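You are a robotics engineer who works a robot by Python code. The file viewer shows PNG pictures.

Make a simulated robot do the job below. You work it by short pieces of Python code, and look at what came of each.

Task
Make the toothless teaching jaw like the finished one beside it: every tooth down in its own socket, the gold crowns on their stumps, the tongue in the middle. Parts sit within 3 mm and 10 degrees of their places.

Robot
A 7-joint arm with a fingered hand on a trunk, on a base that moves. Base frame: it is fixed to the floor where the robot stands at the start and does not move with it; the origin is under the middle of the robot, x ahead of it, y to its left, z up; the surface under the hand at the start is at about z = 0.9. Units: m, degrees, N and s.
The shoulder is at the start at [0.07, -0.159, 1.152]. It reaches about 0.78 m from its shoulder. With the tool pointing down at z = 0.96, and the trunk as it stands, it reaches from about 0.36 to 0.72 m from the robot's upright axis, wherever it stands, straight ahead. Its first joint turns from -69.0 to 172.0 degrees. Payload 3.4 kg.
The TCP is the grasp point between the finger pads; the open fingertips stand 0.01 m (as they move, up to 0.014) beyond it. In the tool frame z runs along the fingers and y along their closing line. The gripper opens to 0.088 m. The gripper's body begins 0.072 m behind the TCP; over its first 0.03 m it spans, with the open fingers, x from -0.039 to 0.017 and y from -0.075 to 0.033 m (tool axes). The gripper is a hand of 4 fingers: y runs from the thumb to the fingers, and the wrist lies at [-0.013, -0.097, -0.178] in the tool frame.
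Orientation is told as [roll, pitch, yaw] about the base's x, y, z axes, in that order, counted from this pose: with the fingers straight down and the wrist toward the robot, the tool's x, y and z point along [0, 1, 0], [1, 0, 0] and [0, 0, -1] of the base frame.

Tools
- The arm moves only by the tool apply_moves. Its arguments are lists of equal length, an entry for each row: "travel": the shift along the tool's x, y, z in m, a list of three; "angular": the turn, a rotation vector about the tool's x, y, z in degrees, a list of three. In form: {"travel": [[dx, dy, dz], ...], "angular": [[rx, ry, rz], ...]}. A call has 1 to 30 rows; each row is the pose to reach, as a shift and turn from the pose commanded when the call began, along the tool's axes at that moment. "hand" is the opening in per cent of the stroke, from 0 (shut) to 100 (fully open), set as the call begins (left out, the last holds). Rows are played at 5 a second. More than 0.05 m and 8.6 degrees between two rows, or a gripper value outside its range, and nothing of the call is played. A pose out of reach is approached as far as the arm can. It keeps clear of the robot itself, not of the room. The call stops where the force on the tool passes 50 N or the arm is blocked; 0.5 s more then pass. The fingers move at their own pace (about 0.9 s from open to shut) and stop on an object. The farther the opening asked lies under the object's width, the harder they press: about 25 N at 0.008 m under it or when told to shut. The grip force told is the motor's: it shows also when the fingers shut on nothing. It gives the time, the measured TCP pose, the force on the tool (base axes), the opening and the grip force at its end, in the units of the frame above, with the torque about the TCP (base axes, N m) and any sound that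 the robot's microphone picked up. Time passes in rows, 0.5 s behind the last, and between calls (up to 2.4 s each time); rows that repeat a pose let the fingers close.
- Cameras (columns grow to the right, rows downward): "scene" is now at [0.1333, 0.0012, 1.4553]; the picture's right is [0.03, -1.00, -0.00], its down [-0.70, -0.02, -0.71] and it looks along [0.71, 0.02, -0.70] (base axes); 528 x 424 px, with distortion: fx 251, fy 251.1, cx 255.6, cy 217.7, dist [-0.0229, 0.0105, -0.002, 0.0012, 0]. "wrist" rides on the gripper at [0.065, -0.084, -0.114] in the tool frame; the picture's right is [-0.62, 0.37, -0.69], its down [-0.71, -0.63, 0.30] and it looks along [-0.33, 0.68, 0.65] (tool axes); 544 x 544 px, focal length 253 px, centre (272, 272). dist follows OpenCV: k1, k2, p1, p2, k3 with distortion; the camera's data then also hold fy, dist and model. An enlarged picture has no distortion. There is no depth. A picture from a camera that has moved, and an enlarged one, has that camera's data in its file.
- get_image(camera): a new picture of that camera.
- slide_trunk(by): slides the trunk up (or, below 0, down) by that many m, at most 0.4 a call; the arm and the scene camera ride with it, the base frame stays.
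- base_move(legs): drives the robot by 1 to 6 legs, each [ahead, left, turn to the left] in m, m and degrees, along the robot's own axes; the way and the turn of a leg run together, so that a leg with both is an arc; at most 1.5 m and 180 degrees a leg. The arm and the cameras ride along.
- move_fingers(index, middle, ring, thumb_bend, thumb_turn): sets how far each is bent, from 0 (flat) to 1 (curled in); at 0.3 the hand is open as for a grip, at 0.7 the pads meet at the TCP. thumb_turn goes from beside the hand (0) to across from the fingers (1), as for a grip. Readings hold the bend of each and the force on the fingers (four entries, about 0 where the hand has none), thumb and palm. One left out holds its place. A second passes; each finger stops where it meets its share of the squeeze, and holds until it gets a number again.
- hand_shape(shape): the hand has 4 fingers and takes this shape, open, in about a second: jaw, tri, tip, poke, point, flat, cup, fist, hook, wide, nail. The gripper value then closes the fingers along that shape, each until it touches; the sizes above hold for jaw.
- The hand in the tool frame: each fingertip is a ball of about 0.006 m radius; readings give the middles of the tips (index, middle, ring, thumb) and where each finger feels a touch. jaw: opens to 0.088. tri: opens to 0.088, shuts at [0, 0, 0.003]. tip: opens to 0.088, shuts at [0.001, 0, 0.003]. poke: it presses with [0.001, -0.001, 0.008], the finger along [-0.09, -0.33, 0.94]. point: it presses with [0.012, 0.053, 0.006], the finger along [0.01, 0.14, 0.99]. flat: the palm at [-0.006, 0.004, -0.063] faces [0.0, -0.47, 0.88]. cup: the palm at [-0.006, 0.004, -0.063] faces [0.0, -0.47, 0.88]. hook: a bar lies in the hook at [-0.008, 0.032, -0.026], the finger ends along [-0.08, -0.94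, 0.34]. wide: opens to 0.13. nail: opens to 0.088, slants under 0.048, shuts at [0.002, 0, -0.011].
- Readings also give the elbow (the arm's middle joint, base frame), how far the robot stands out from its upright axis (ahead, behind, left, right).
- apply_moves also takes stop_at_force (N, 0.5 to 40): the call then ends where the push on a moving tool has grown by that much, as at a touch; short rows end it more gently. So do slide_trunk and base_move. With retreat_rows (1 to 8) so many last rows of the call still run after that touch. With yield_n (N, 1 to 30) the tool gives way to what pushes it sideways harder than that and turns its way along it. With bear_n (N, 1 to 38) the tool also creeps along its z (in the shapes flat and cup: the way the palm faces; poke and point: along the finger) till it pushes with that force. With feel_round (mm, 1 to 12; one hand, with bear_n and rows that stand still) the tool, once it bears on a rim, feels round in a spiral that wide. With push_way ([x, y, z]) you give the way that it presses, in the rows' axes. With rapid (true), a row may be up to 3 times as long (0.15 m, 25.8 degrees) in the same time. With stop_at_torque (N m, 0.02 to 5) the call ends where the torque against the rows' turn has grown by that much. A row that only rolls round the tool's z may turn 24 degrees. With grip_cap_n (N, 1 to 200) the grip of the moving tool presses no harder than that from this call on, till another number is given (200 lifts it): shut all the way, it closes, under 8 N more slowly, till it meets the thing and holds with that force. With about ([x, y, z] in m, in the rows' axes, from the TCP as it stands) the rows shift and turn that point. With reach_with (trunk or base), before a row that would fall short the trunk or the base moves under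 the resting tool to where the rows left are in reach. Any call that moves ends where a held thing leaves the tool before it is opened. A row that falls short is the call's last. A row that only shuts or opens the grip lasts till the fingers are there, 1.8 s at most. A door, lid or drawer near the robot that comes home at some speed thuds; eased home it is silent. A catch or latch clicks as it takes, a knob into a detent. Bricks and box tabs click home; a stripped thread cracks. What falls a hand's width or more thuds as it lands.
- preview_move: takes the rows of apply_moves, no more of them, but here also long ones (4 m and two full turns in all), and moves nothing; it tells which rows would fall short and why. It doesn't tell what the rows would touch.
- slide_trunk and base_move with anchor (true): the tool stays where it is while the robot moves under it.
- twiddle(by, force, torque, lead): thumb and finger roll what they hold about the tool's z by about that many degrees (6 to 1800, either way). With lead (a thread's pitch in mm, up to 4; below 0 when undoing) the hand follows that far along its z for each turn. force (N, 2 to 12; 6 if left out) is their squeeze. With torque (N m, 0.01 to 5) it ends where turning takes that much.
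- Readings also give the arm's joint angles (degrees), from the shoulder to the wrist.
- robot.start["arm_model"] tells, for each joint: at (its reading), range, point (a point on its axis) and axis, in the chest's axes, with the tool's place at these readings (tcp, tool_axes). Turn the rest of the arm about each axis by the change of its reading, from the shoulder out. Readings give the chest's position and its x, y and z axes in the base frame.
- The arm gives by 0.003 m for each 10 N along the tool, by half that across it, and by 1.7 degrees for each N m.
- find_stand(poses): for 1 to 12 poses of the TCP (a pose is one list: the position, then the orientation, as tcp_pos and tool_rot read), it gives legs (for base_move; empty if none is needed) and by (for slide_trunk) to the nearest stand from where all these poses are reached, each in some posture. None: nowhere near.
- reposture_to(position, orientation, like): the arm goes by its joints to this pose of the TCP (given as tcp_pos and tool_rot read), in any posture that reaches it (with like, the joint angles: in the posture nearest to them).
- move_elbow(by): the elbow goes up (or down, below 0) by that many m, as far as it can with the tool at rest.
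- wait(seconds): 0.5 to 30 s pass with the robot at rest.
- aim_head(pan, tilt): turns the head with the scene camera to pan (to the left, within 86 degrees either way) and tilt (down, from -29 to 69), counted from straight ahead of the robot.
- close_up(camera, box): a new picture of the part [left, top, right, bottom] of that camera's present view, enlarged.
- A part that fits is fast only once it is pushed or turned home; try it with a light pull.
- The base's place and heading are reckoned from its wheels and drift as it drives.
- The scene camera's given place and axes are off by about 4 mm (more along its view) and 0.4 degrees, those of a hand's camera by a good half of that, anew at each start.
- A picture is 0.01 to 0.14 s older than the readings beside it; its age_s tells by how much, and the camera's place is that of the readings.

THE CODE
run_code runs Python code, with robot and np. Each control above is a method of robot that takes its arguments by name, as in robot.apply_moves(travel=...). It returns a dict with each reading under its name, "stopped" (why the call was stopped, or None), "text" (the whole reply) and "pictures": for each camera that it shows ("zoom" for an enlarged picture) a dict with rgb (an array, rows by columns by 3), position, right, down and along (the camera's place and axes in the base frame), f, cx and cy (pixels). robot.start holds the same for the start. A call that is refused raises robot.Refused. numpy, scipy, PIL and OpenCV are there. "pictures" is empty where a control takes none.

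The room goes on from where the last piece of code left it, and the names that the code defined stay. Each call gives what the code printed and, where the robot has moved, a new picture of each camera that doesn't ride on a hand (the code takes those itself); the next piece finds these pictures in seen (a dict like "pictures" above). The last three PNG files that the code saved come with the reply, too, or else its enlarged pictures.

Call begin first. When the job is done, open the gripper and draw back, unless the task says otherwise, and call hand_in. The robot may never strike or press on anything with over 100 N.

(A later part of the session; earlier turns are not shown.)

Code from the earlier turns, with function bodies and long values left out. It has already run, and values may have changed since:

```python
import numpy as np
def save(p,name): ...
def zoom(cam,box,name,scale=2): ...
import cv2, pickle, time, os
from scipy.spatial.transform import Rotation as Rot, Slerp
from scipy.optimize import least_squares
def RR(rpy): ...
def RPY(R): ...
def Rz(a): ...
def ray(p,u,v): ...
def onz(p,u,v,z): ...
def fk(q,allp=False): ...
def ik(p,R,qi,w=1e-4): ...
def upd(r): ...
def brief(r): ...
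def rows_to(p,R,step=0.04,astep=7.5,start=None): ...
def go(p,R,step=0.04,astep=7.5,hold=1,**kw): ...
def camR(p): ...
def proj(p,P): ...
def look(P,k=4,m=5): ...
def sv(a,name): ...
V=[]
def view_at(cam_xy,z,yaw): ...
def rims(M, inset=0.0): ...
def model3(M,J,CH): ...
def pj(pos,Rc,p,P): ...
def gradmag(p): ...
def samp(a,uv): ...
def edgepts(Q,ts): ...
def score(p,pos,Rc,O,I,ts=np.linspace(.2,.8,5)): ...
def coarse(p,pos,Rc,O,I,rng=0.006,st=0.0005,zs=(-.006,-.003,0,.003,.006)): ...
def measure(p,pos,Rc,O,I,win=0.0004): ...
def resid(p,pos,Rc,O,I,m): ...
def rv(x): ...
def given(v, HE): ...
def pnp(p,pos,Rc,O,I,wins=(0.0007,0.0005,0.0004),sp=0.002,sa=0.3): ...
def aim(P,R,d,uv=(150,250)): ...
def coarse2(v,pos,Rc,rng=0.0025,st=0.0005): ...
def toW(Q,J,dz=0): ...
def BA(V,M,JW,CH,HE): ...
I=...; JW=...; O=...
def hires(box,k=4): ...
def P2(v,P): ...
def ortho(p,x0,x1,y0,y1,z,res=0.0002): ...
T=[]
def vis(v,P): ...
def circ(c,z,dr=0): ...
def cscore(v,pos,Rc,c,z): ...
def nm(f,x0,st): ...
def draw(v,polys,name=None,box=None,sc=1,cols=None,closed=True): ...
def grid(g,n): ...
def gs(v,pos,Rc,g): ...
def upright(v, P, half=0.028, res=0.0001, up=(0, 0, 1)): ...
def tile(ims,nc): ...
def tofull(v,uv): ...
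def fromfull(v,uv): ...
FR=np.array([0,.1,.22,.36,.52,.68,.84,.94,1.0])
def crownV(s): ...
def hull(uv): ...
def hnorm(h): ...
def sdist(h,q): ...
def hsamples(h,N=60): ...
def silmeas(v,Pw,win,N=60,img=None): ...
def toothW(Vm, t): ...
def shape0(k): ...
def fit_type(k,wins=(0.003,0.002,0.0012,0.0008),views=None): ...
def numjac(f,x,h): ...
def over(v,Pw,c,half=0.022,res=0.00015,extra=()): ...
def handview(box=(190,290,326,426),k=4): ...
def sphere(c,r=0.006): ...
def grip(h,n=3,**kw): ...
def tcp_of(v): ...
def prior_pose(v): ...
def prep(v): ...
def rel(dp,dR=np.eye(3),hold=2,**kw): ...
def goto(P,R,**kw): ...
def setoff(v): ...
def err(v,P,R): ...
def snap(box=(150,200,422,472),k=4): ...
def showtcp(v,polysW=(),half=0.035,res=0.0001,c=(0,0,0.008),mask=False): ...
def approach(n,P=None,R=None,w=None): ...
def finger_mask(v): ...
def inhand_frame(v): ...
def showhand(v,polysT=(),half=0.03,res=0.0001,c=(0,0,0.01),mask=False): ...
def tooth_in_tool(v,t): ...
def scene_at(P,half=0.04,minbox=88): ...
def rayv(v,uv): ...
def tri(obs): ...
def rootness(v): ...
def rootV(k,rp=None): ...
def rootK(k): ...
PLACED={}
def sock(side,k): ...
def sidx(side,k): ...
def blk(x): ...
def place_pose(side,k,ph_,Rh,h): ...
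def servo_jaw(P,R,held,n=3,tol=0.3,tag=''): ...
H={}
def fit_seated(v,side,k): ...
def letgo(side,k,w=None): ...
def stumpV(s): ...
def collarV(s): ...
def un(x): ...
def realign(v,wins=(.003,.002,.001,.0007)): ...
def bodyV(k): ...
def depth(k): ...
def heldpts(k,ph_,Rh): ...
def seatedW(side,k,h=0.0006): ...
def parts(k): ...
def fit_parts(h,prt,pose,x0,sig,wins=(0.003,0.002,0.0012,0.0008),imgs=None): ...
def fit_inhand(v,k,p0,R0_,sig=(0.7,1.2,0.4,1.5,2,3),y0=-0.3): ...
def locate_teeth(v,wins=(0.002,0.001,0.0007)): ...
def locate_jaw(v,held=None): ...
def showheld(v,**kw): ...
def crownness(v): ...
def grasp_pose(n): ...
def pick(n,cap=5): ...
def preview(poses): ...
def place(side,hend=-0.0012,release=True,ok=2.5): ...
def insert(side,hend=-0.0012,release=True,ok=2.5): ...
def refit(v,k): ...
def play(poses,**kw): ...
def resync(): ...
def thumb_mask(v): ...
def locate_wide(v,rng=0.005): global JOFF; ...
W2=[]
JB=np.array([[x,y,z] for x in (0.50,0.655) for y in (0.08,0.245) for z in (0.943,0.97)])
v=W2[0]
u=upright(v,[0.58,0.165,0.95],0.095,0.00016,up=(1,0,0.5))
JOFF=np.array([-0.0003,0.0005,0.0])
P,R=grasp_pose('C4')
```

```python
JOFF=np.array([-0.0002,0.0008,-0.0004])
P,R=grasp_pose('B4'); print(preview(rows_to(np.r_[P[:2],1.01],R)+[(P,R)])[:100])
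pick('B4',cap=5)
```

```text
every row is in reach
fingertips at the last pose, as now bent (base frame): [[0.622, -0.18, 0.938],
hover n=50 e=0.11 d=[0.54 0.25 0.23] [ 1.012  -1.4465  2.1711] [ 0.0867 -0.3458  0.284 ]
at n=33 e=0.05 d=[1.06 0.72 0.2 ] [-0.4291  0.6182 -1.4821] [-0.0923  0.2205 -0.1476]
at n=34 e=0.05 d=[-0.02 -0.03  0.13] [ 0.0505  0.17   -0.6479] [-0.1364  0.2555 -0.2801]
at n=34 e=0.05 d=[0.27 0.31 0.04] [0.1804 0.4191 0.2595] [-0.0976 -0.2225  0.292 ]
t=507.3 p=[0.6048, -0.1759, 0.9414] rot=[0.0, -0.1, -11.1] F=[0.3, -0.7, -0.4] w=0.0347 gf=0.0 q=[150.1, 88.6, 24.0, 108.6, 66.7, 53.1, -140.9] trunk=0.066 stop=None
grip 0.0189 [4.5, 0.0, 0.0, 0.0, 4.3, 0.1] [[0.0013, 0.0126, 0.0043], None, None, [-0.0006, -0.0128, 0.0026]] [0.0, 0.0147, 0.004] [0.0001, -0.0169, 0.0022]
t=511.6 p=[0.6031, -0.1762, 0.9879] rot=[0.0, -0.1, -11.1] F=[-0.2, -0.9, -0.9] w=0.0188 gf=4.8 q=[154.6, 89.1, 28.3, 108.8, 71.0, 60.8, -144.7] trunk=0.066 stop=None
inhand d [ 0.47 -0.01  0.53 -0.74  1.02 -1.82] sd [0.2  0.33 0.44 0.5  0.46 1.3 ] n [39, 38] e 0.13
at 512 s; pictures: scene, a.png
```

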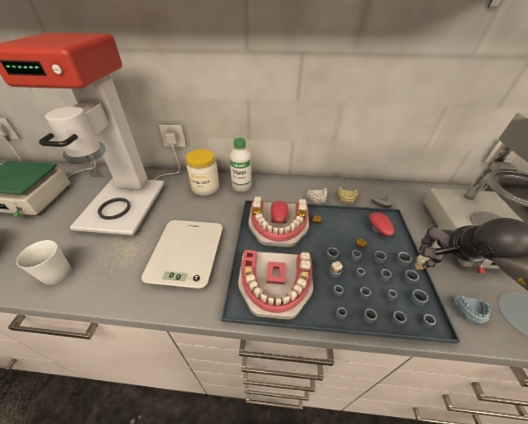

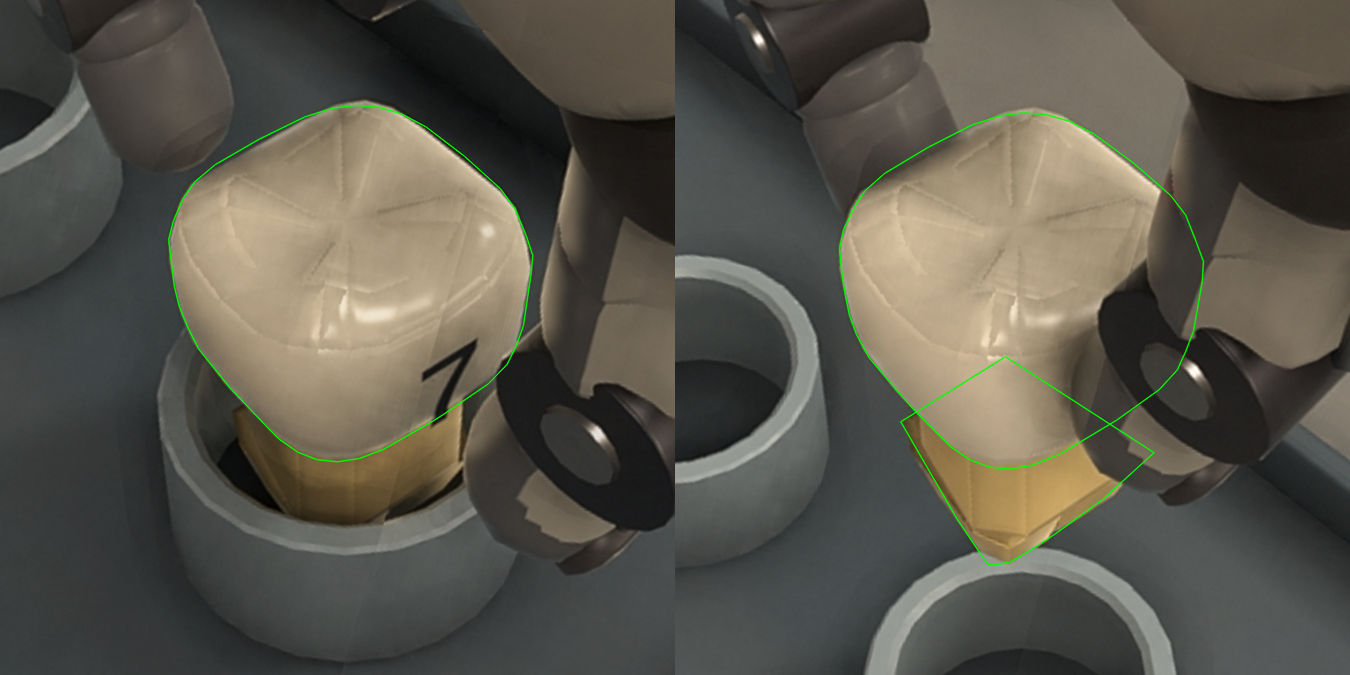

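```python
print(place('L'))
```

```text
t=517.3 p=[0.6166, 0.2274, 1.002] rot=[-1.2, 0.4, -93.7] F=[-0.2, -0.5, 0.2] w=0.0185 gf=4.9 q=[116.9, -6.9, 54.7, 66.6, 115.8, 103.3, -28.6] trunk=0.066 stop=None
high n=22 e=0.08px d=[ 0.42  1.11 -0.18] [-0.67 -0.32 -0.87] [ 0.26  0.11 -0.14]
refit d [ 0.16  0.11  0.03 -0.    0.49  0.23] n [31, 34] e 0.12
h26 n=16 e=0.06px d=[ 0.59  0.99 -0.5 ] [ 0.71 -0.2   0.87] [ 0.08 -0.27  0.23]
h26 n=15 e=0.09px d=[-0.4   0.64 -0.36] [-0.09  0.17 -0.15] [-0.17  0.23 -0.3 ]
refit d [-0.03  0.03  0.07  0.04 -1.09  0.18] n [28, 31] e 0.13
h14 n=9 e=0.08px d=[-0.13  0.61 -0.15] [-0.31  0.26 -0.6 ] [-0.07  0.07 -0.07]
t=524.0 p=[0.6166, 0.227, 0.9589] rot=[-0.5, 0.1, -93.2] F=[0.2, 0.8, 1.3] w=0.0185 gf=5.2 q=[112.5, -7.6, 52. stopped in row 12: t [3.8, 0.0, 0.1, 0.0, 4.5, 0.1]
end n=8 e=0.07px d=[-0.4   1.16 -0.49] [-0.19 -0.17  0.77] [ 0.06  0.05 -0.13]
t=527.6 p=[0.6155, 0.2275, 0.9969] rot=[-0.5, 0.1, -93.2] F=[-0.3, -0.4, 0.9] w=0.0312 gf=0.1 q=[116.6, -6.7, 54.7, 67.6, 114.8, 102.6, -27.9] trunk=0.066 stop=None
n=10 e=0.09px d=[ 0.11  0.49 -0.  ] seat (array([ 2.05, -2.29, -3.07]), 40)
True
at 528 s; pictures: scene, b.png, c.png
```

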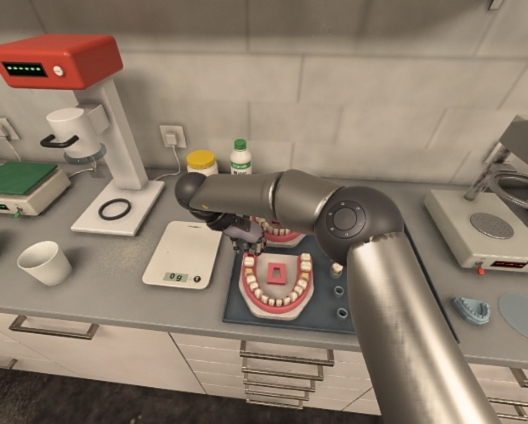

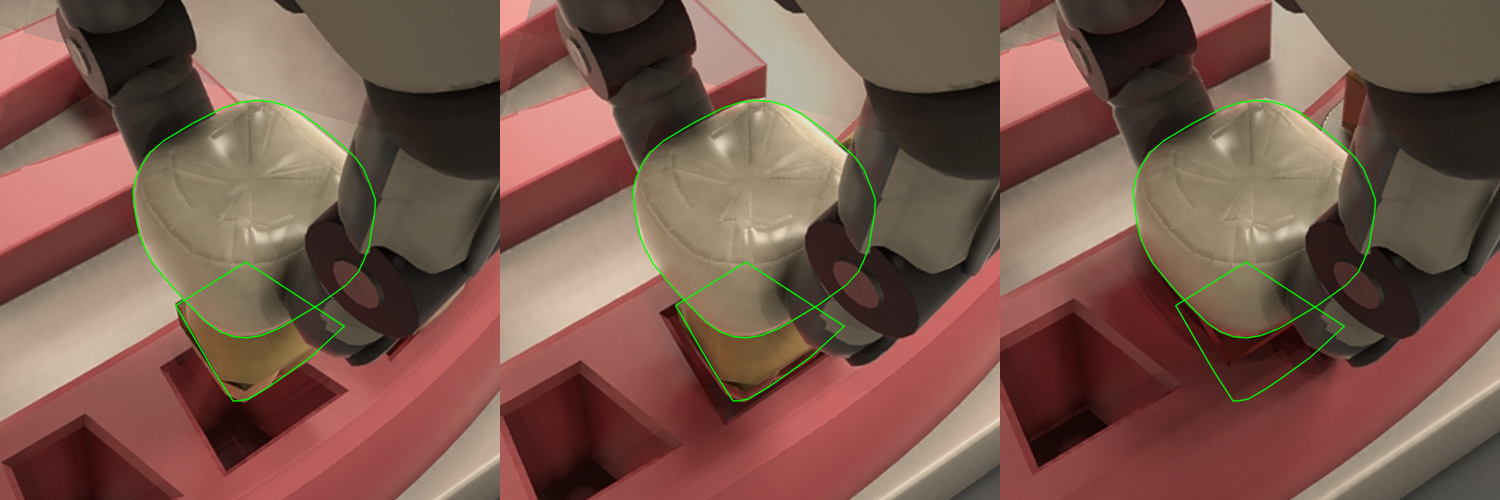

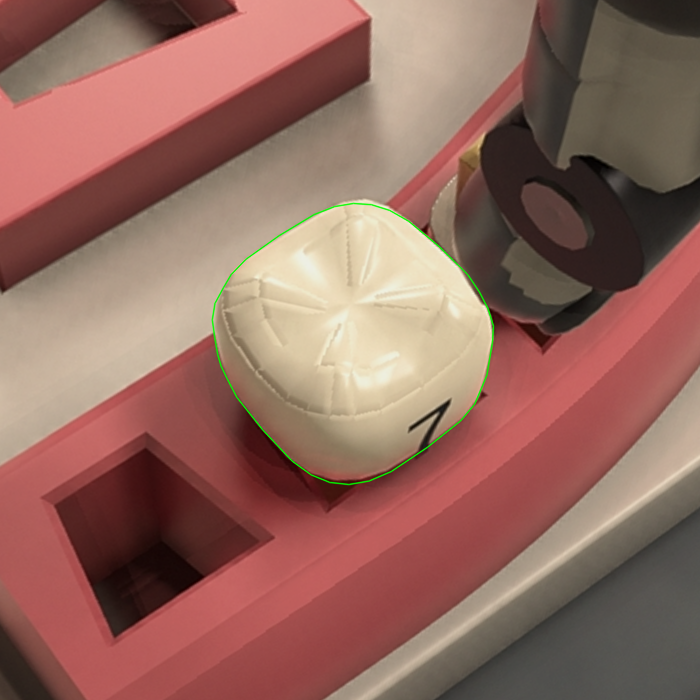

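```python
JOFF=np.array([0.0,0.0008,-0.0003])
pick('B1',cap=5)
```

```text
hover n=43 e=0.12 d=[ 0.15 -0.52  0.46] [ 0.868  -0.6605 -1.0257] [0.0044 0.353  0.0466]
at n=35 e=0.06 d=[0.04 0.07 0.05] [0.9131 0.0881 1.6303] [ 0.1684 -0.2033 -0.0421]
at n=34 e=0.05 d=[ 0.47 -0.18  0.17] [-0.6007  0.0333  0.0144] [-0.3118 -0.2141  0.0091]
at n=32 e=0.10 d=[ 0.74 -0.91  0.74] [0.7433 0.1697 0.0257] [ 0.2209 -0.1137  0.0293]
t=535.3 p=[0.6188, 0.0091, 0.939] rot=[0.3, 0.2, -65.4] F=[0.5, 0.2, -0.3] w=0.0333 gf=0.0 q=[125.9, 32.5, 38.1, 108.5, 81.3, 77.2, -46.4] trunk=0.066 stop=None
grip 0.017 [5.2, 0.0, 0.0, 0.1, 5.2, 0.0] [[-0.0002, 0.0091, 0.0041], None, None, [-0.0001, -0.0134, 0.0033]] [-0.0003, 0.0132, 0.0037] [0.0008, -0.0172, 0.0022]
t=539.6 p=[0.6172, 0.0082, 0.9836] rot=[0.2, 0.1, -65.3] F=[0.2, -0.1, -0.8] w=0.017 gf=5.0 q=[131.7, 33.9, 39.8, 109.0, 85.6, 80.7, -51.0] trunk=0.066 stop=None
inhand d [-0.11 -0.77 -0.03 -2.16  1.79  0.04] sd [0.2  0.32 0.41 0.45 0.44 1.34] n [44, 35] e 0.1
at 540 s; pictures: scene, a.png
```

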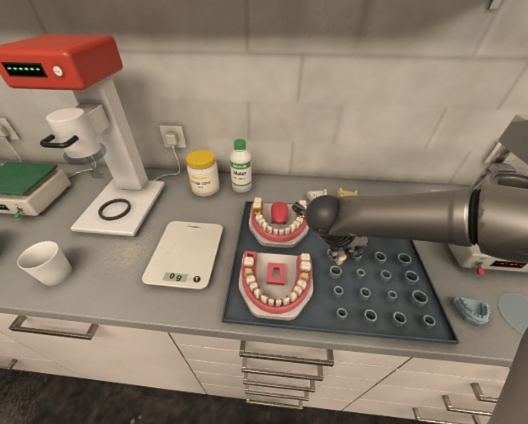

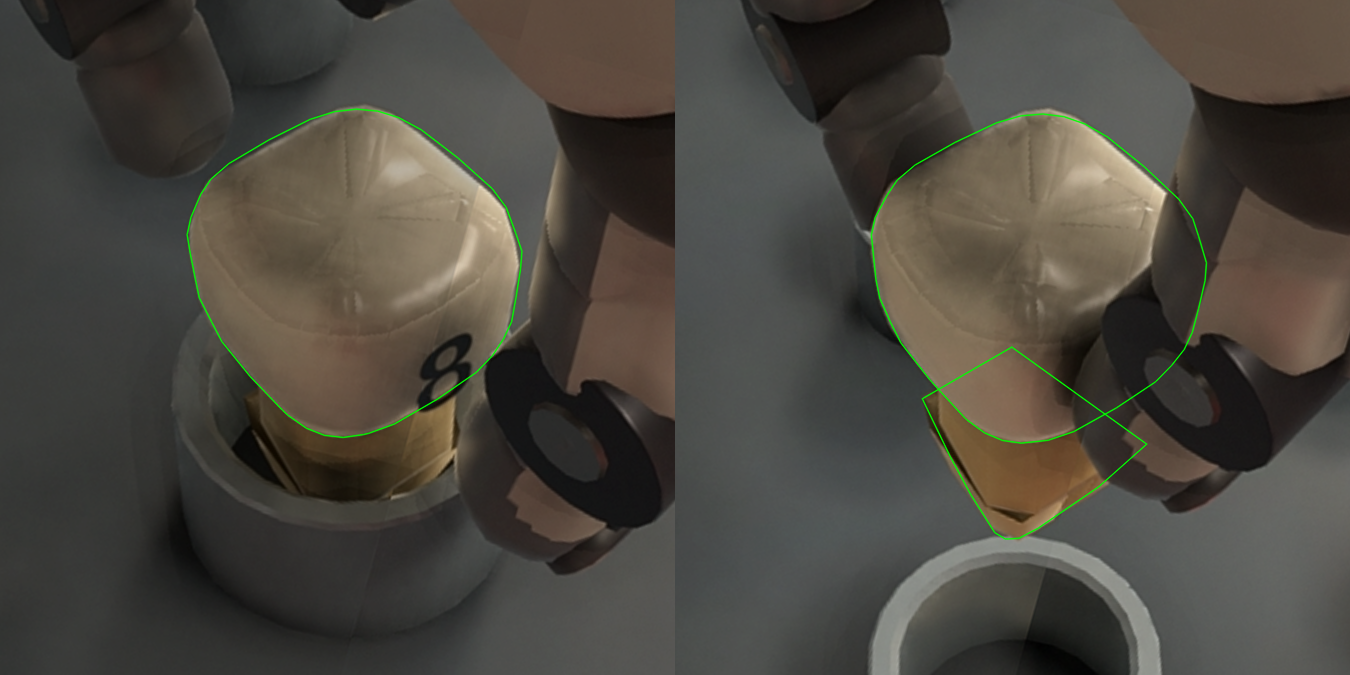

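```python
print(place('L'))
```

```text
t=543.9 p=[0.6429, 0.2269, 1.001] rot=[-2.0, 2.0, -94.4] F=[-0.1, -0.1, -0.2] w=0.017 gf=5.0 q=[113.6, -9.0, 53.3, 56.2, 115.1, 104.0, -35.0] trunk=0.066 stop=None
high n=12 e=0.09px d=[ 0.8   0.44 -0.24] [0.04 1.65 0.59] [-0.    0.33  0.1 ]
refit d [ 0.28  0.14 -0.06  0.3   0.15 -0.69] n [41, 34] e 0.12
h26 n=7 e=0.12px d=[-0.11  0.88 -0.17] [-1.69 -1.15 -0.77] [-0.11 -0.16 -0.15]
h26 n=6 e=0.08px d=[-0.02  1.27 -0.38] [-0.9  -0.57 -0.19] [-0.08 -0.14  0.19]
refit d [-0.34  0.11 -0.07 -0.   -0.3  -0.62] n [31, 33] e 0.12
h14 n=0 e=0.00px d=[ 0.   0.8 -0.3] [ 0.39  0.02 -0.6 ] [-0.1   0.28 -0.07]
t=550.5 p=[0.6442, 0.2257, 0.9552] rot=[-1.3, 1.6, -96.0] F=[-0.3, -0.1, -0.4] w=0.0164 gf=5.2 q=[108.7, -9.7, stopped in row 12: t [5.4, 0.1, 0.0, 0.1, 5.5, 0.0]
end n=0 e=0.00px d=[ 0.   0.8 -0.3] [-0.38  0.19  0.55] [-0.   -0.18 -0.14]
t=554.1 p=[0.6439, 0.2253, 0.9958] rot=[-1.3, 1.6, -96.0] F=[0.0, 0.1, -0.6] w=0.0317 gf=0.0 q=[112.7, -9.0, 53.3, 56.0, 114.7, 104.0, -33.2] trunk=0.066 stop=None
n=0 e=0.00px d=[ 0.   0.8 -0.3] seat (array([ 0.49, -0.82,  1.06]), 48)
True
at 554 s; pictures: scene, b.png, c.png
```

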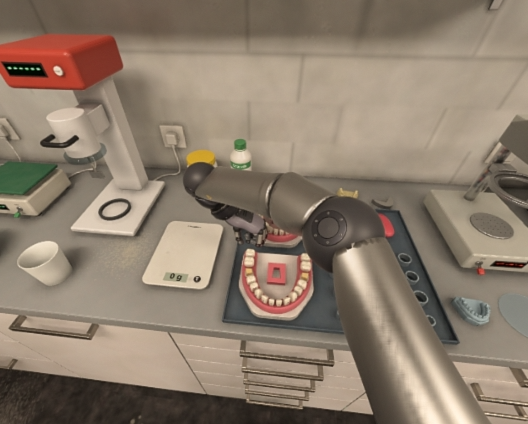

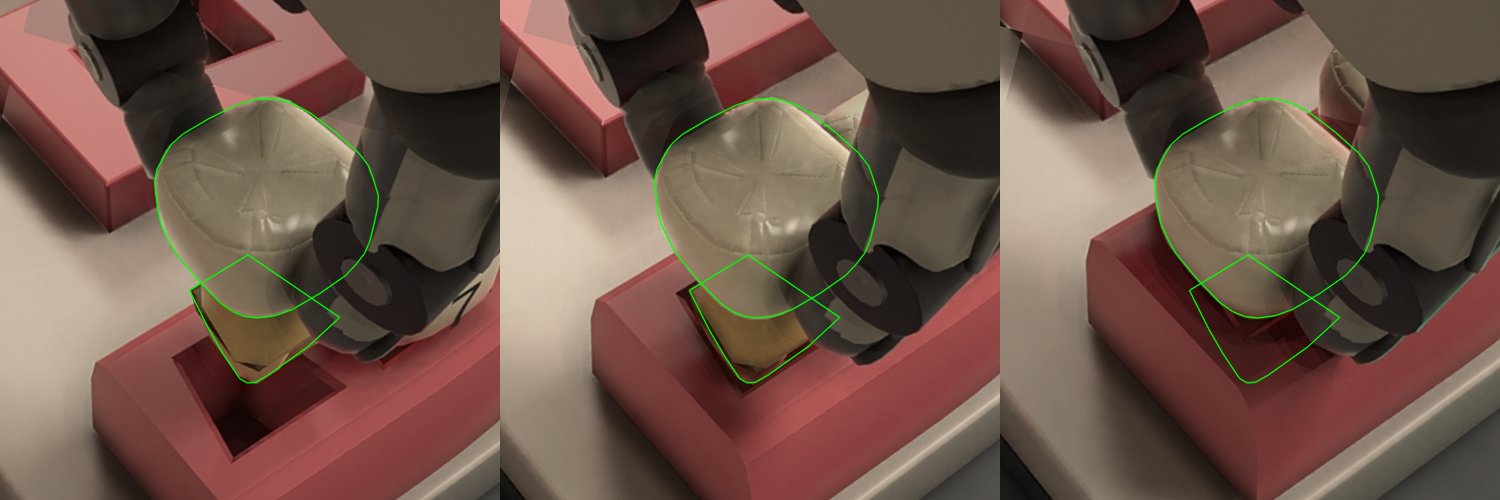

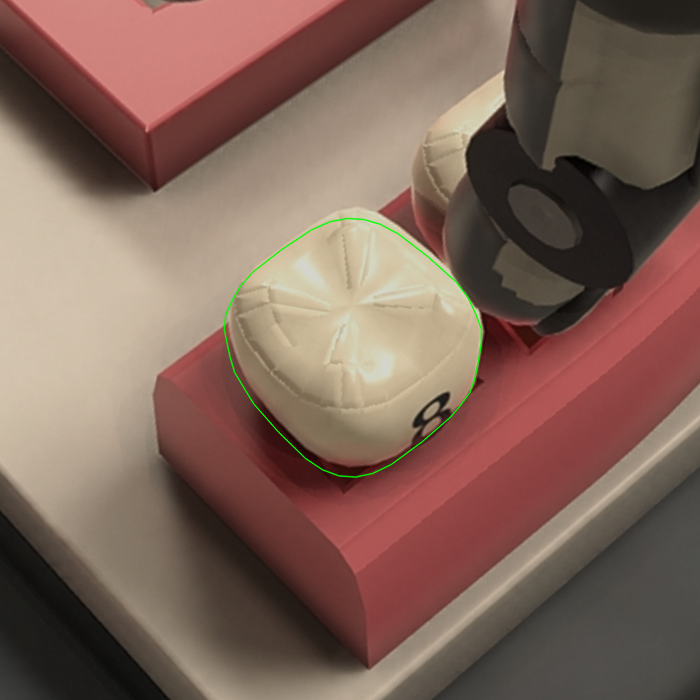

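```python
def setprior(v): v['pos'],v['Rc']=prior_pose(v); return v
r=goto([0.63,0.20,1.06],-80,hand=100,hold=0)
CB=np.array([[x,y,z] for x in (0.68,0.85) for y in (-0.2,0.06) for z in (0.90,0.95)])
Q=[]
for P,rpy in [([0.70,0.10,1.04],[0,0,-80]),([0.68,0.03,1.03],[0,0,-45]),([0.76,0.02,1.05],[0,25,-40]),([0.77,-0.10,1.06],[0,25,-10]),([0.68,-0.10,1.04],[0,0,-5])]:
    R=RR(rpy); P=np.array(P); t=preview(rows_to(P,R))
    if not t.startswith('every'): print(P,t[:150]); continue
    r=goto(P,R,hold=6); print(brief(r))
    Q.append(setprior(look(CB)))
print(len(Q))
sv(ortho(Q[2],0.66,0.88,-0.22,0.08,0.92,0.0002),'a.png')
sv(ortho(Q[3],0.66,0.88,-0.22,0.08,0.92,0.0002),'b.png')
```

```text
t=557.4 p=[0.7007, 0.0997, 1.0389] rot=[0.2, 0.0, -79.7] F=[-0.2, 0.1, 0.4] w=0.0823 gf=0.0 q=[120.2, 8.7, 49.5, 66.8, 101.5, 94.8, -56.1] trunk=0.066 stop=None
t=560.4 p=[0.6819, 0.0302, 1.031] rot=[0.1, 0.1, -45.2] F=[0.7, -0.1, 0.4] w=0.0823 gf=0.1 q=[130.8, 32.1, 45.2, 97.2, 84.4, 73.7, -76.9] trunk=0.066 stop=None
t=562.5 p=[0.7624, 0.0195, 1.0503] rot=[-0.1, 25.0, -39.9] F=[0.0, 0.1, 0.0] w=0.0823 gf=0.1 q=[109.6, 17.5, 58.4, 34.4, 111.6, 84.5, -127.7] trunk=0.066 stop=None
[ 0.77 -0.1   1.06] would fall short: row 3, 4, 5 (row 3: the arm is stretched; short by 0.012 m and 3.0 degrees; no clear posture reaches the last pose from here; it doe
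t=565.0 p=[0.6813, -0.1008, 1.0375] rot=[0.0, 0.1, -4.9] F=[1.3, 0.5, 0.5] w=0.0823 gf=0.1 q=[130.7, 64.8, 50.1, 96.1, 84.4, 55.3, -142.7] trunk=0.066 stop=None
4
at 565 s; pictures: scene, a.png, b.png
```

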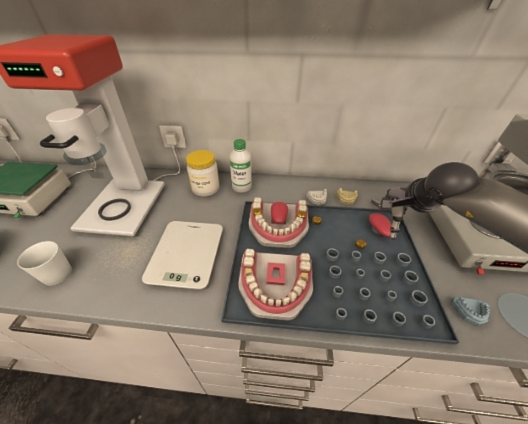

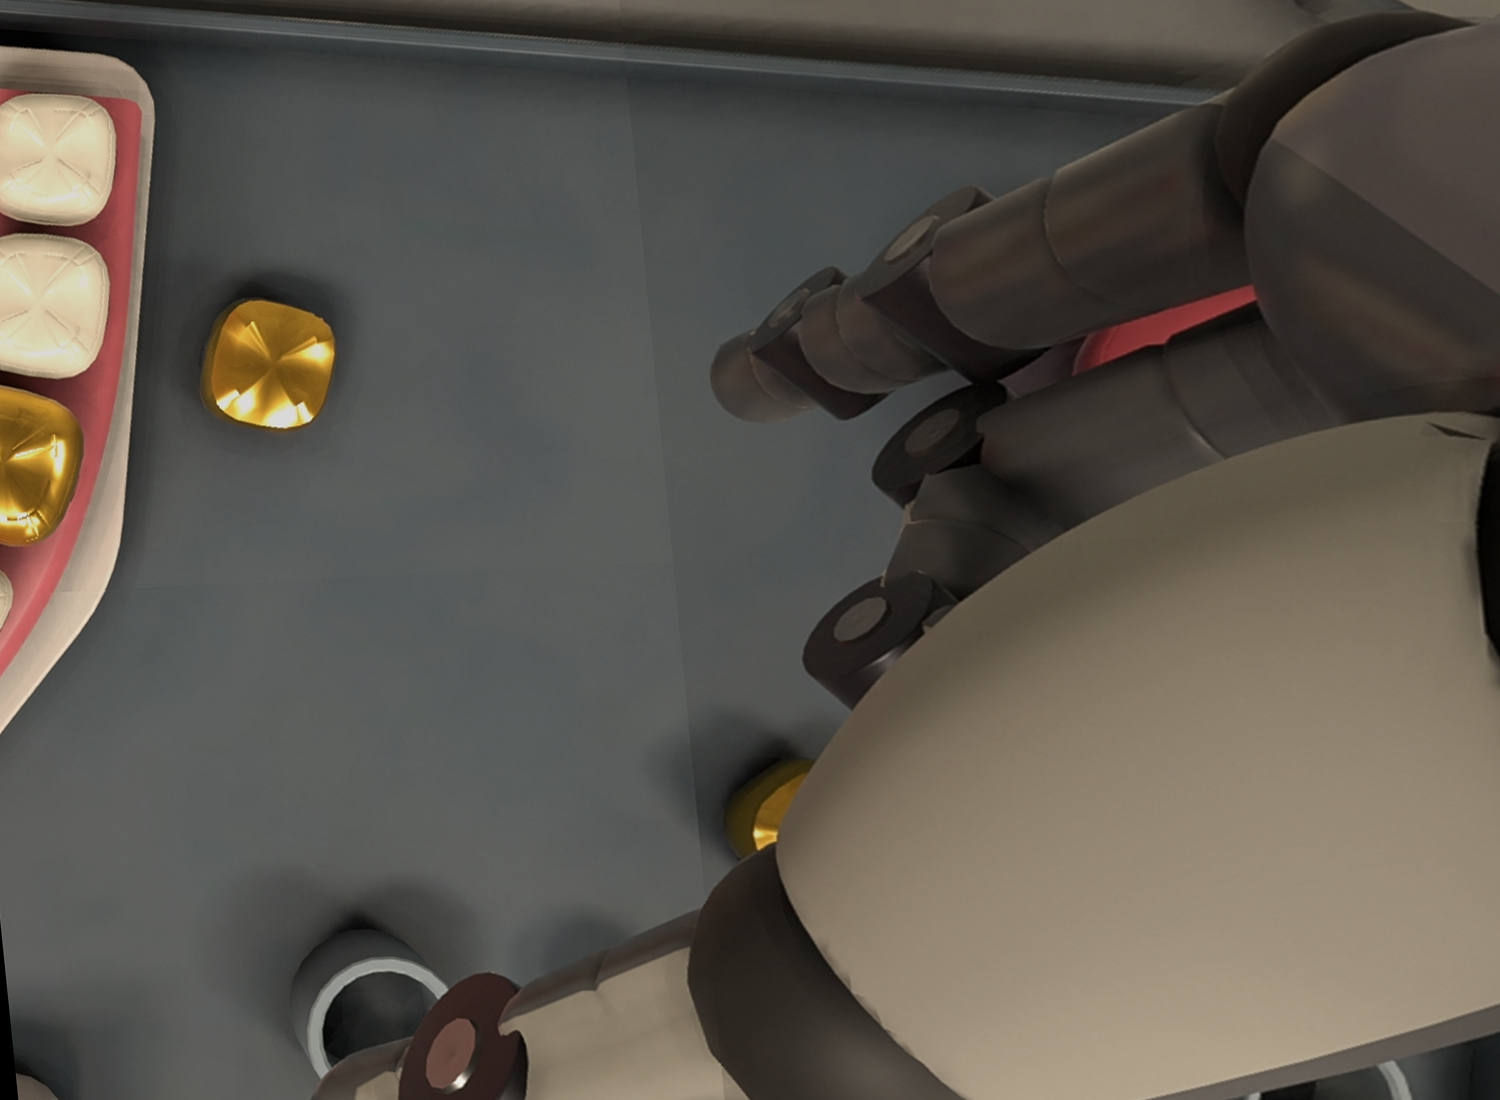

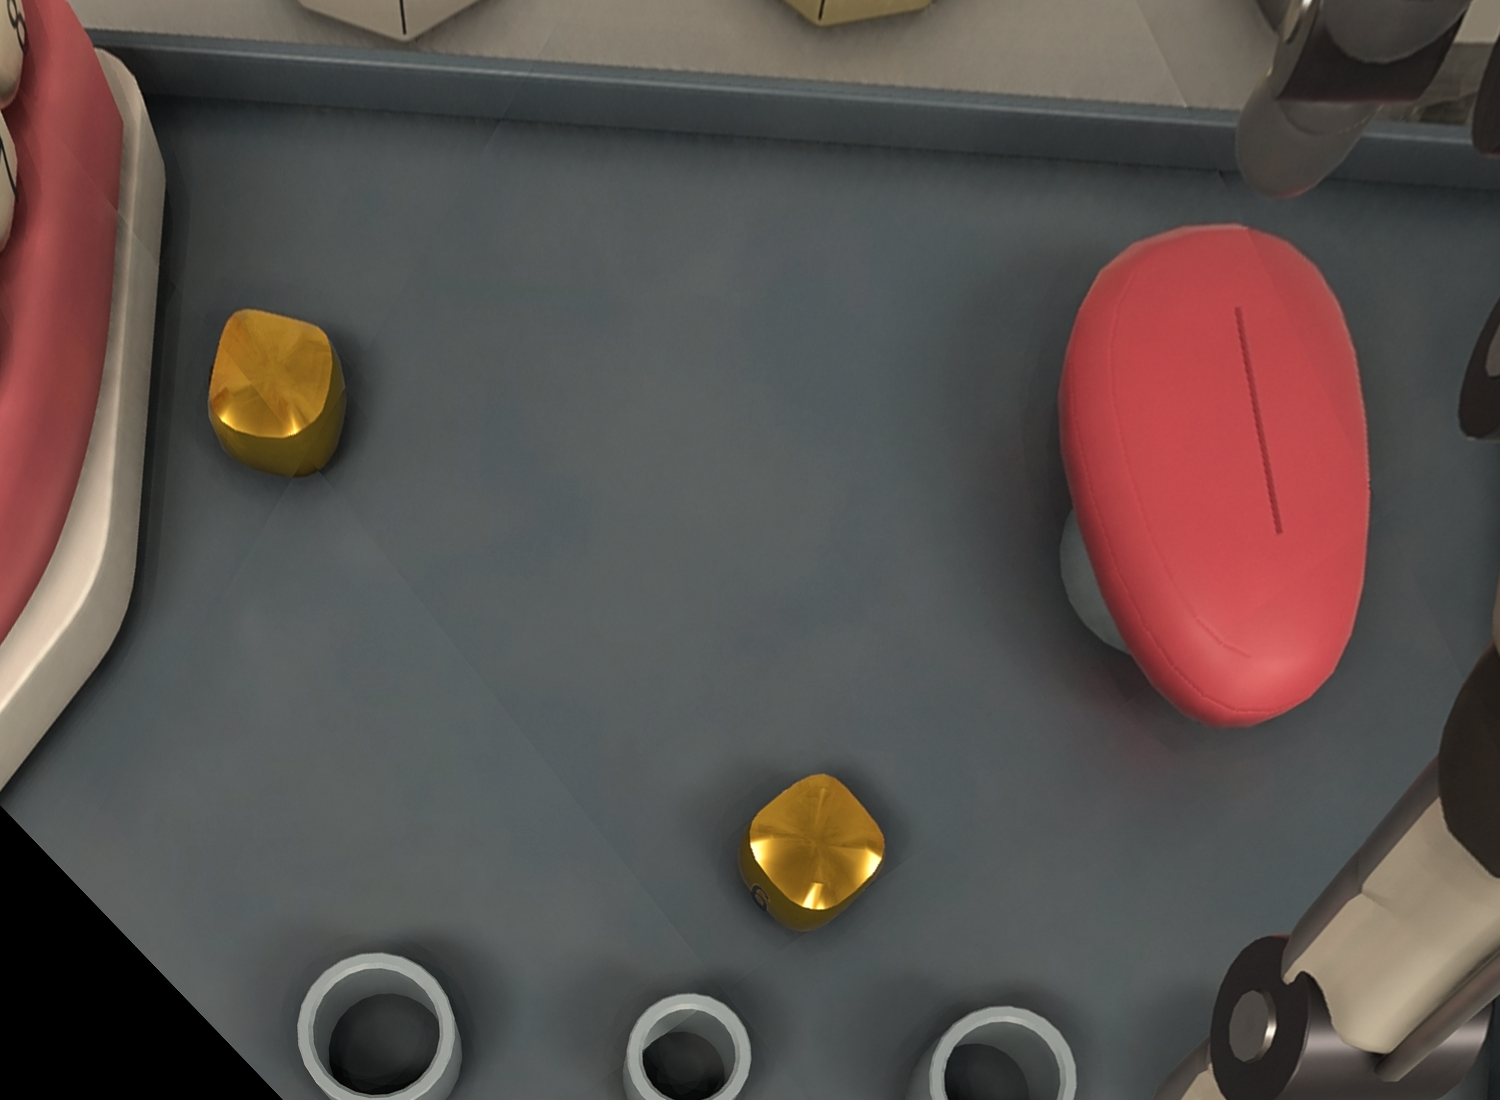

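```python
c1=np.array([0.807,0.025,0.914]); c2=np.array([0.712,-0.083,0.914])
def gam(a,g=0.65): return (255*(a/255.)**g).astype(np.uint8)
for v in Q: print(v['pos'])
sv(tile([gam(upright(v,c,0.022,0.00012)['rgb']) for c in (c1,c2) for v in Q],4),'a.png')
sv(tile([upright(v,[0.775,-0.155,0.935],0.065,0.00025)['rgb'] for v in Q+[T[5],T[4]]],3),'b.png')
```

```text
[0.7488 0.191  1.1542]
[0.6694 0.1321 1.1471]
[0.7831 0.0836 1.1886]
[ 0.6056 -0.0313  1.1529]
at 565 s; pictures: a.png, b.png
```

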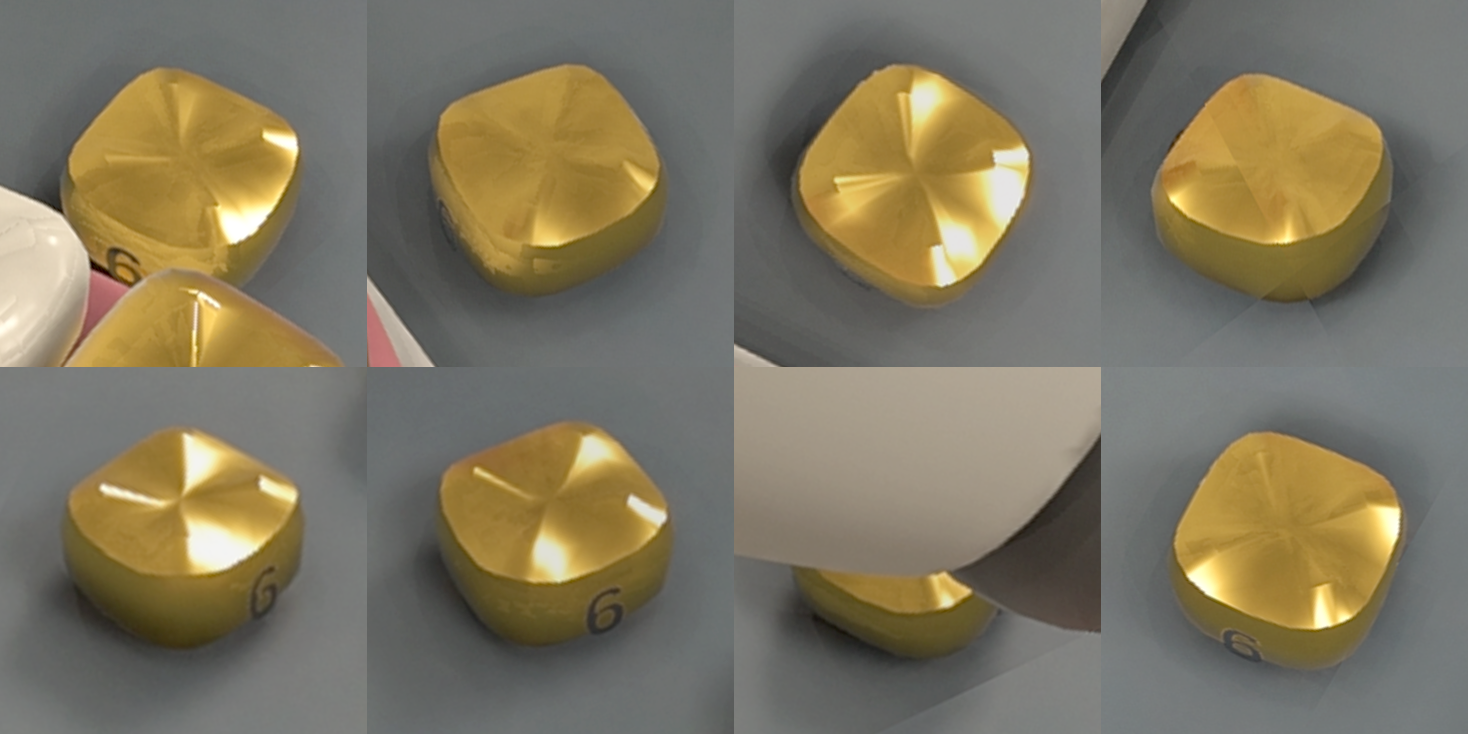

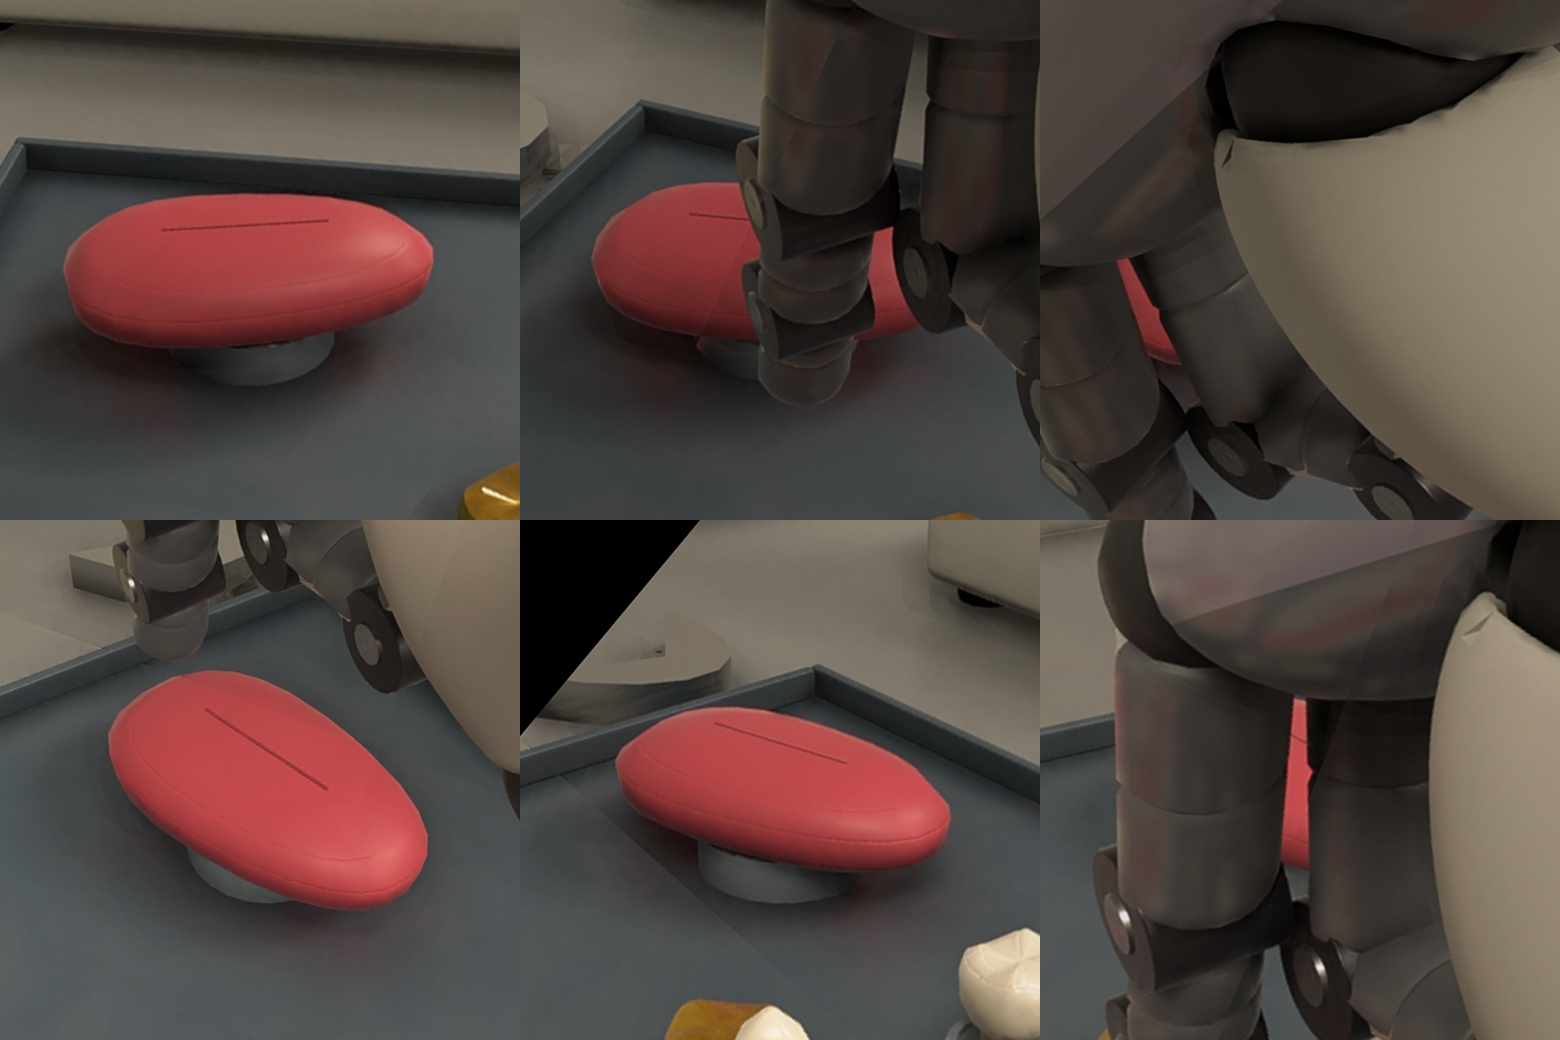

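```python
def goldness(v):
    a=cv2.GaussianBlur(np.asarray(v['rgb']).astype(np.float32),(0,0),0.7); R_,G_,B_=a[...,0],a[...,1],a[...,2]
    sg=lambda x:1/(1+np.exp(-np.clip(x,-30,30)))
    g=sg((R_-B_-18)/3)*sg((0.5-B_/(R_+1))/0.03)*sg((G_/(R_+1)-0.52)/0.02)
    return np.maximum(g,sg((R_-247)/2)*sg((G_-200)/5)).astype(np.float32)
GV=Q+[T[3],T[5],T[6],T[7]]
for v in GV: v['gn']=goldness(v); v.pop('cn',None); crownness(v)
sG0=np.r_[14.5,3.2,0.04,np.zeros(9),12.8*np.array([.86,.92,.97,1,1,1,.98,.95,.92]),12.8*np.array([.86,.92,.97,1,1,1,.98,.95,.92])]
x=np.r_[sG0,906.5,807,25,-102,712,-83,-50,np.zeros(3*len(GV))]; x00=x.copy()
def un(x): return x[:30],[np.r_[x[31+3*i:33+3*i]/1000,x[30]/1000,x[33+3*i]] for i in range(2)],[dict(v,pos=v['pos']+x[37+3*j:40+3*j]/1000) for j,v in enumerate(GV)]
xs=np.ones(len(x)); xs[2]=.1; xs[[33,36]]=5; lo=np.full(len(x),-np.inf); hi=-lo; lo[1]=1.8; hi[1]=6
for win in (.003,.002,.0012,.0008):
    s,tp,vs=un(x); ms=[(i,j,*silmeas(v,toothW(crownV(s),tp[i]),win,img=v['gn'])) for i in range(2) for j,v in enumerate(vs)]; ms=[m for m in ms if len(m[2])>15]
    def f(x):
        s,tp,vs=un(x); Vm=crownV(s); W=[toothW(Vm,t) for t in tp]
        out=[sdist(hull(P2(vs[j],W[i])),q)/ppm*1000/0.2 for i,j,q,ppm in ms]
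        pr=s[3:].reshape(3,-1); sl=np.diff(pr,axis=1)/np.diff(FR*s[0])
        return np.concatenate(out+[np.diff(sl,axis=1).ravel()/0.2,(s[12:]-sG0[12:])/1.5,s[3:12]/.2,x[37:]/.45])
    r_=least_squares(f,x,loss='soft_l1',max_nfev=15,x_scale=xs,bounds=(lo,hi),jac=lambda x:numjac(f,x,xs*.01)); x=r_.x
print([(m[0],m[1],len(m[2])) for m in ms]); print(np.median(np.abs(r_.fun))*.2); print(x[:3],x[3:30].reshape(3,-1).round(1),x[30:37],x[37:].round(1),sep='\n')
SG,GP,vs=un(x)
sv(tile([gam(over(vs[j],toothW(crownV(SG),GP[i]),GP[i][:3]+[0,0,.007],0.02,0.00012)) for i,j,q,ppm in ms],5),'a.png')
```

```text
[(0, 0, 51), (0, 1, 60), (0, 2, 58), (0, 3, 60), (0, 4, 60), (1, 0, 58), (1, 1, 57), (1, 3, 59), (1, 4, 58), (1, 5, 35), (1, 6, 58), (1, 7, 56)]
0.08155563926508812
[13.6179  3.4599  0.0316]
[[ 0.3  0.2 -0.1 -0.1 -0.1 -0.2 -0.  -0.  -0.4]
 [ 9.3 11.  11.7 12.1 12.4 12.  11.8 11.8 10.8]
 [ 9.8 10.4 11.2 11.9 12.3 12.5 12.3 12.2 11.2]]
[ 908.3283  806.1821   26.1854 -102.1074  712.4023  -83.4302  -50.7647]
[ 0.1 -0.9 -0.7  0.4  0.  -0.7 -0.5  0.3 -1.2  0.6  0.2  1.8 -1.2 -0.1  1.2  0.  -0.2  0.1 -0.1  0.2  0.2  0.1  0.1  0.1]
at 565 s; pictures: a.png
```

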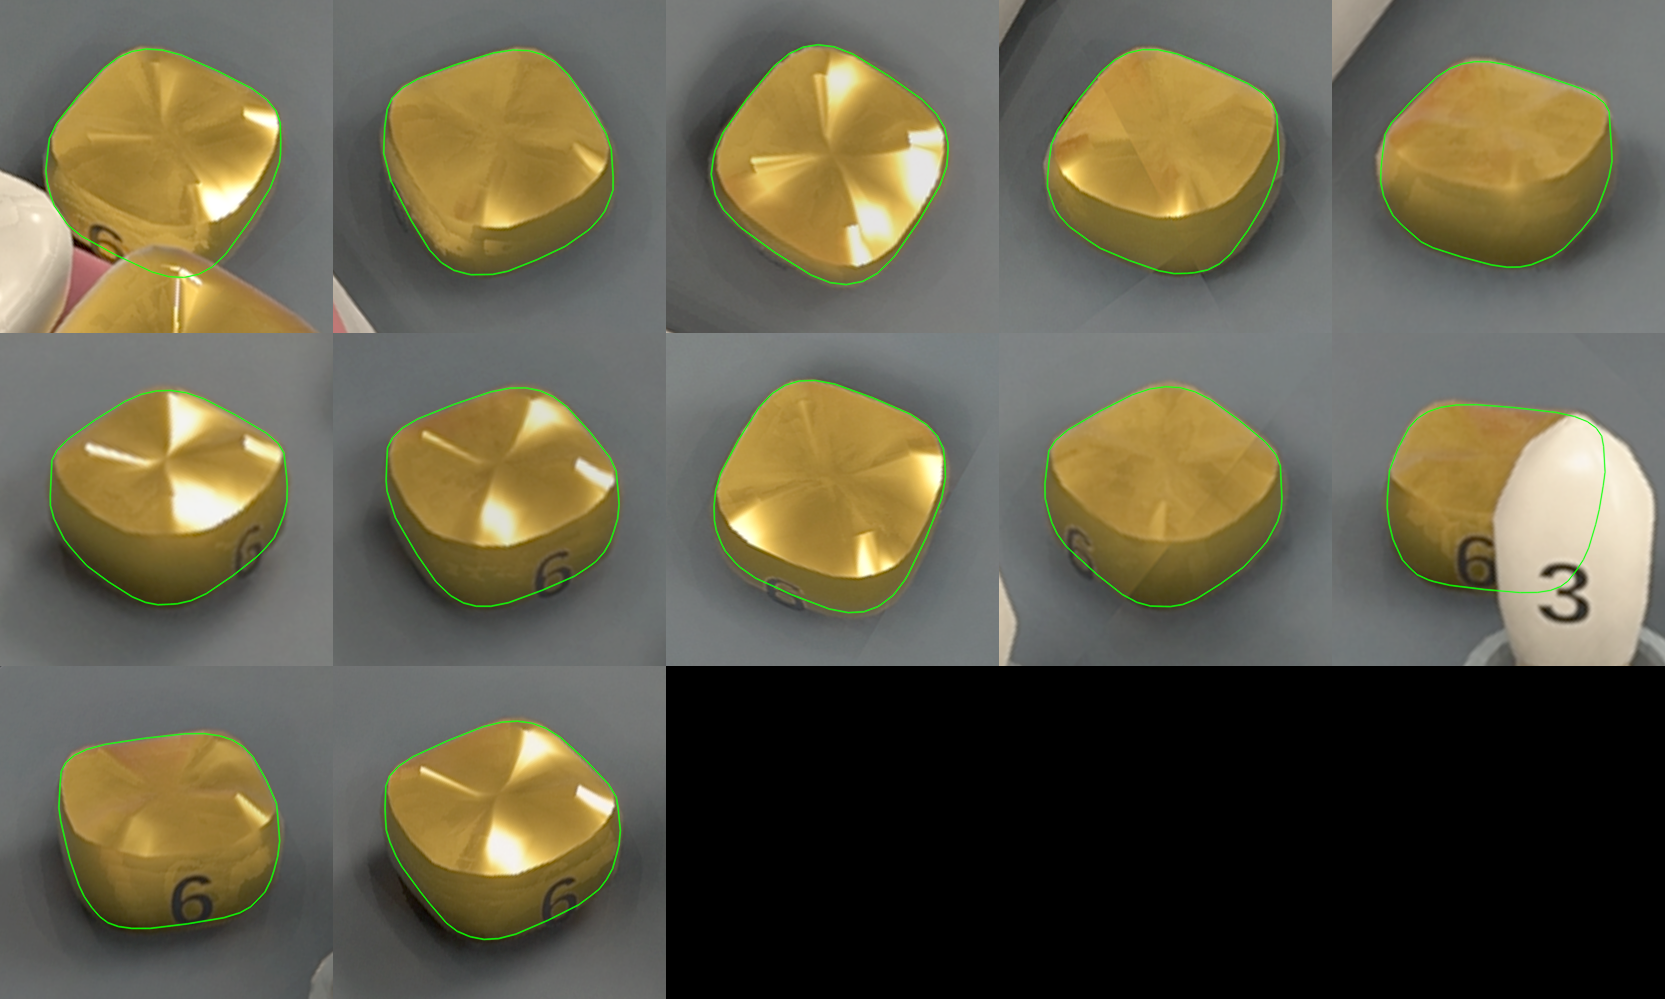

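```python
def blkseg(x):
    a=np.array([[x[0],x[2]],[x[0],-x[2]],[x[1],-x[2]],[x[1],x[2]]]); h=np.array([[x[3],x[5]],[x[3],-x[5]],[x[4],-x[6]],[x[4],x[6]]])
    Qw=toW(np.stack([a,h])/1000,JW,x[7]/1000); return np.stack([Qw.reshape(-1,3),np.roll(Qw,-1,1).reshape(-1,3)],1)
def segmeas(v,pos,Rc,SEG,win,ok=None,nsub=4):
    gx,gy=gradmag(v); Hh,W=gx.shape[:2]; out=[]
    for i,(A,B) in enumerate(SEG):
        ppm=v['f']/np.linalg.norm(A-pos)
        if ((np.array([A,B])-pos)@Rc)[:,2].min()<0.02: continue
        for j in range(nsub):
            ts=0.08+0.84*(j+np.linspace(0,1,12))/nsub; u=pj(pos,Rc,v,A+(B-A)*ts[:,None])
            if u.min()<15 or u[:,0].max()>W-15 or u[:,1].max()>Hh-15: continue
            if ok is not None and samp(ok,u).min()<.99: continue
            d=u[-1]-u[0]; n=np.array([-d[1],d[0]]); n/=np.linalg.norm(n); ss=np.arange(-win*ppm,win*ppm+.01,.25); uv=u[None]+ss[:,None,None]*n
            g=np.linalg.norm((samp(gx,uv)*n[0]+samp(gy,uv)*n[1]).mean(1),axis=-1); k=g.argmax()
            if k==0 or k==len(ss)-1 or g[k]<0.02: continue
            out.append([i,*(u.mean(0)+ss[k]*n)])
    return np.array(out).reshape(-1,3)
def segres(v,pos,Rc,SEG,m):
    i=m[:,0].astype(int); A=pj(pos,Rc,v,SEG[i,0]); B=pj(pos,Rc,v,SEG[i,1]); d=B-A; d/=np.linalg.norm(d,axis=1)[:,None]; x=m[:,1:]-A
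    return (x[:,0]*d[:,1]-x[:,1]*d[:,0])/(v['f']/np.linalg.norm(SEG[i,0]-pos,axis=1))*1000
xb=np.array([116.1,60.5,22,103.8,72.6,7.4,11.4,-10.])
VV=V+W2
for win in (.001,.0007,.0005):
    SEG=blkseg(xb); ms=[(v,segmeas(v,v['pos'],v['Rc'],SEG,win)) for v in VV]; ms=[m for m in ms if len(m[1])]
    s=least_squares(lambda x:np.concatenate([segres(v,v['pos'],v['Rc'],blkseg(x),m)/.1 for v,m in ms]),xb,loss='soft_l1'); xb=s.x
SEG=blkseg(xb); print(xb,len(s.fun),np.median(np.abs(s.fun))*.1)
allm=np.concatenate([m for v,m in ms]); print([np.std(s.fun[allm[:,0]==i]*.1).round(2) for i in range(8)])
bc=toW(np.array([[.088,0]]),JW,-.01)[0]
ims=[]
for v in (V[1],V[6],V[13],W2[3]):
    u=upright(v,bc,0.036,0.00011); ims.append(draw(u,[P2(u,s_) for s_ in SEG[:4]],closed=False))
sv(tile(ims,2),'a.png')
```

```text
[116.2209  60.0703  22.0818 103.4161  72.9299   7.2565  11.2488  -9.9625] 549 0.050341518832686796
[np.float64(0.19), np.float64(0.06), np.float64(0.15), np.float64(0.12), np.float64(0.1), np.float64(0.13), np.float64(0.1), np.float64(0.07)]
at 565 s; pictures: a.png
```

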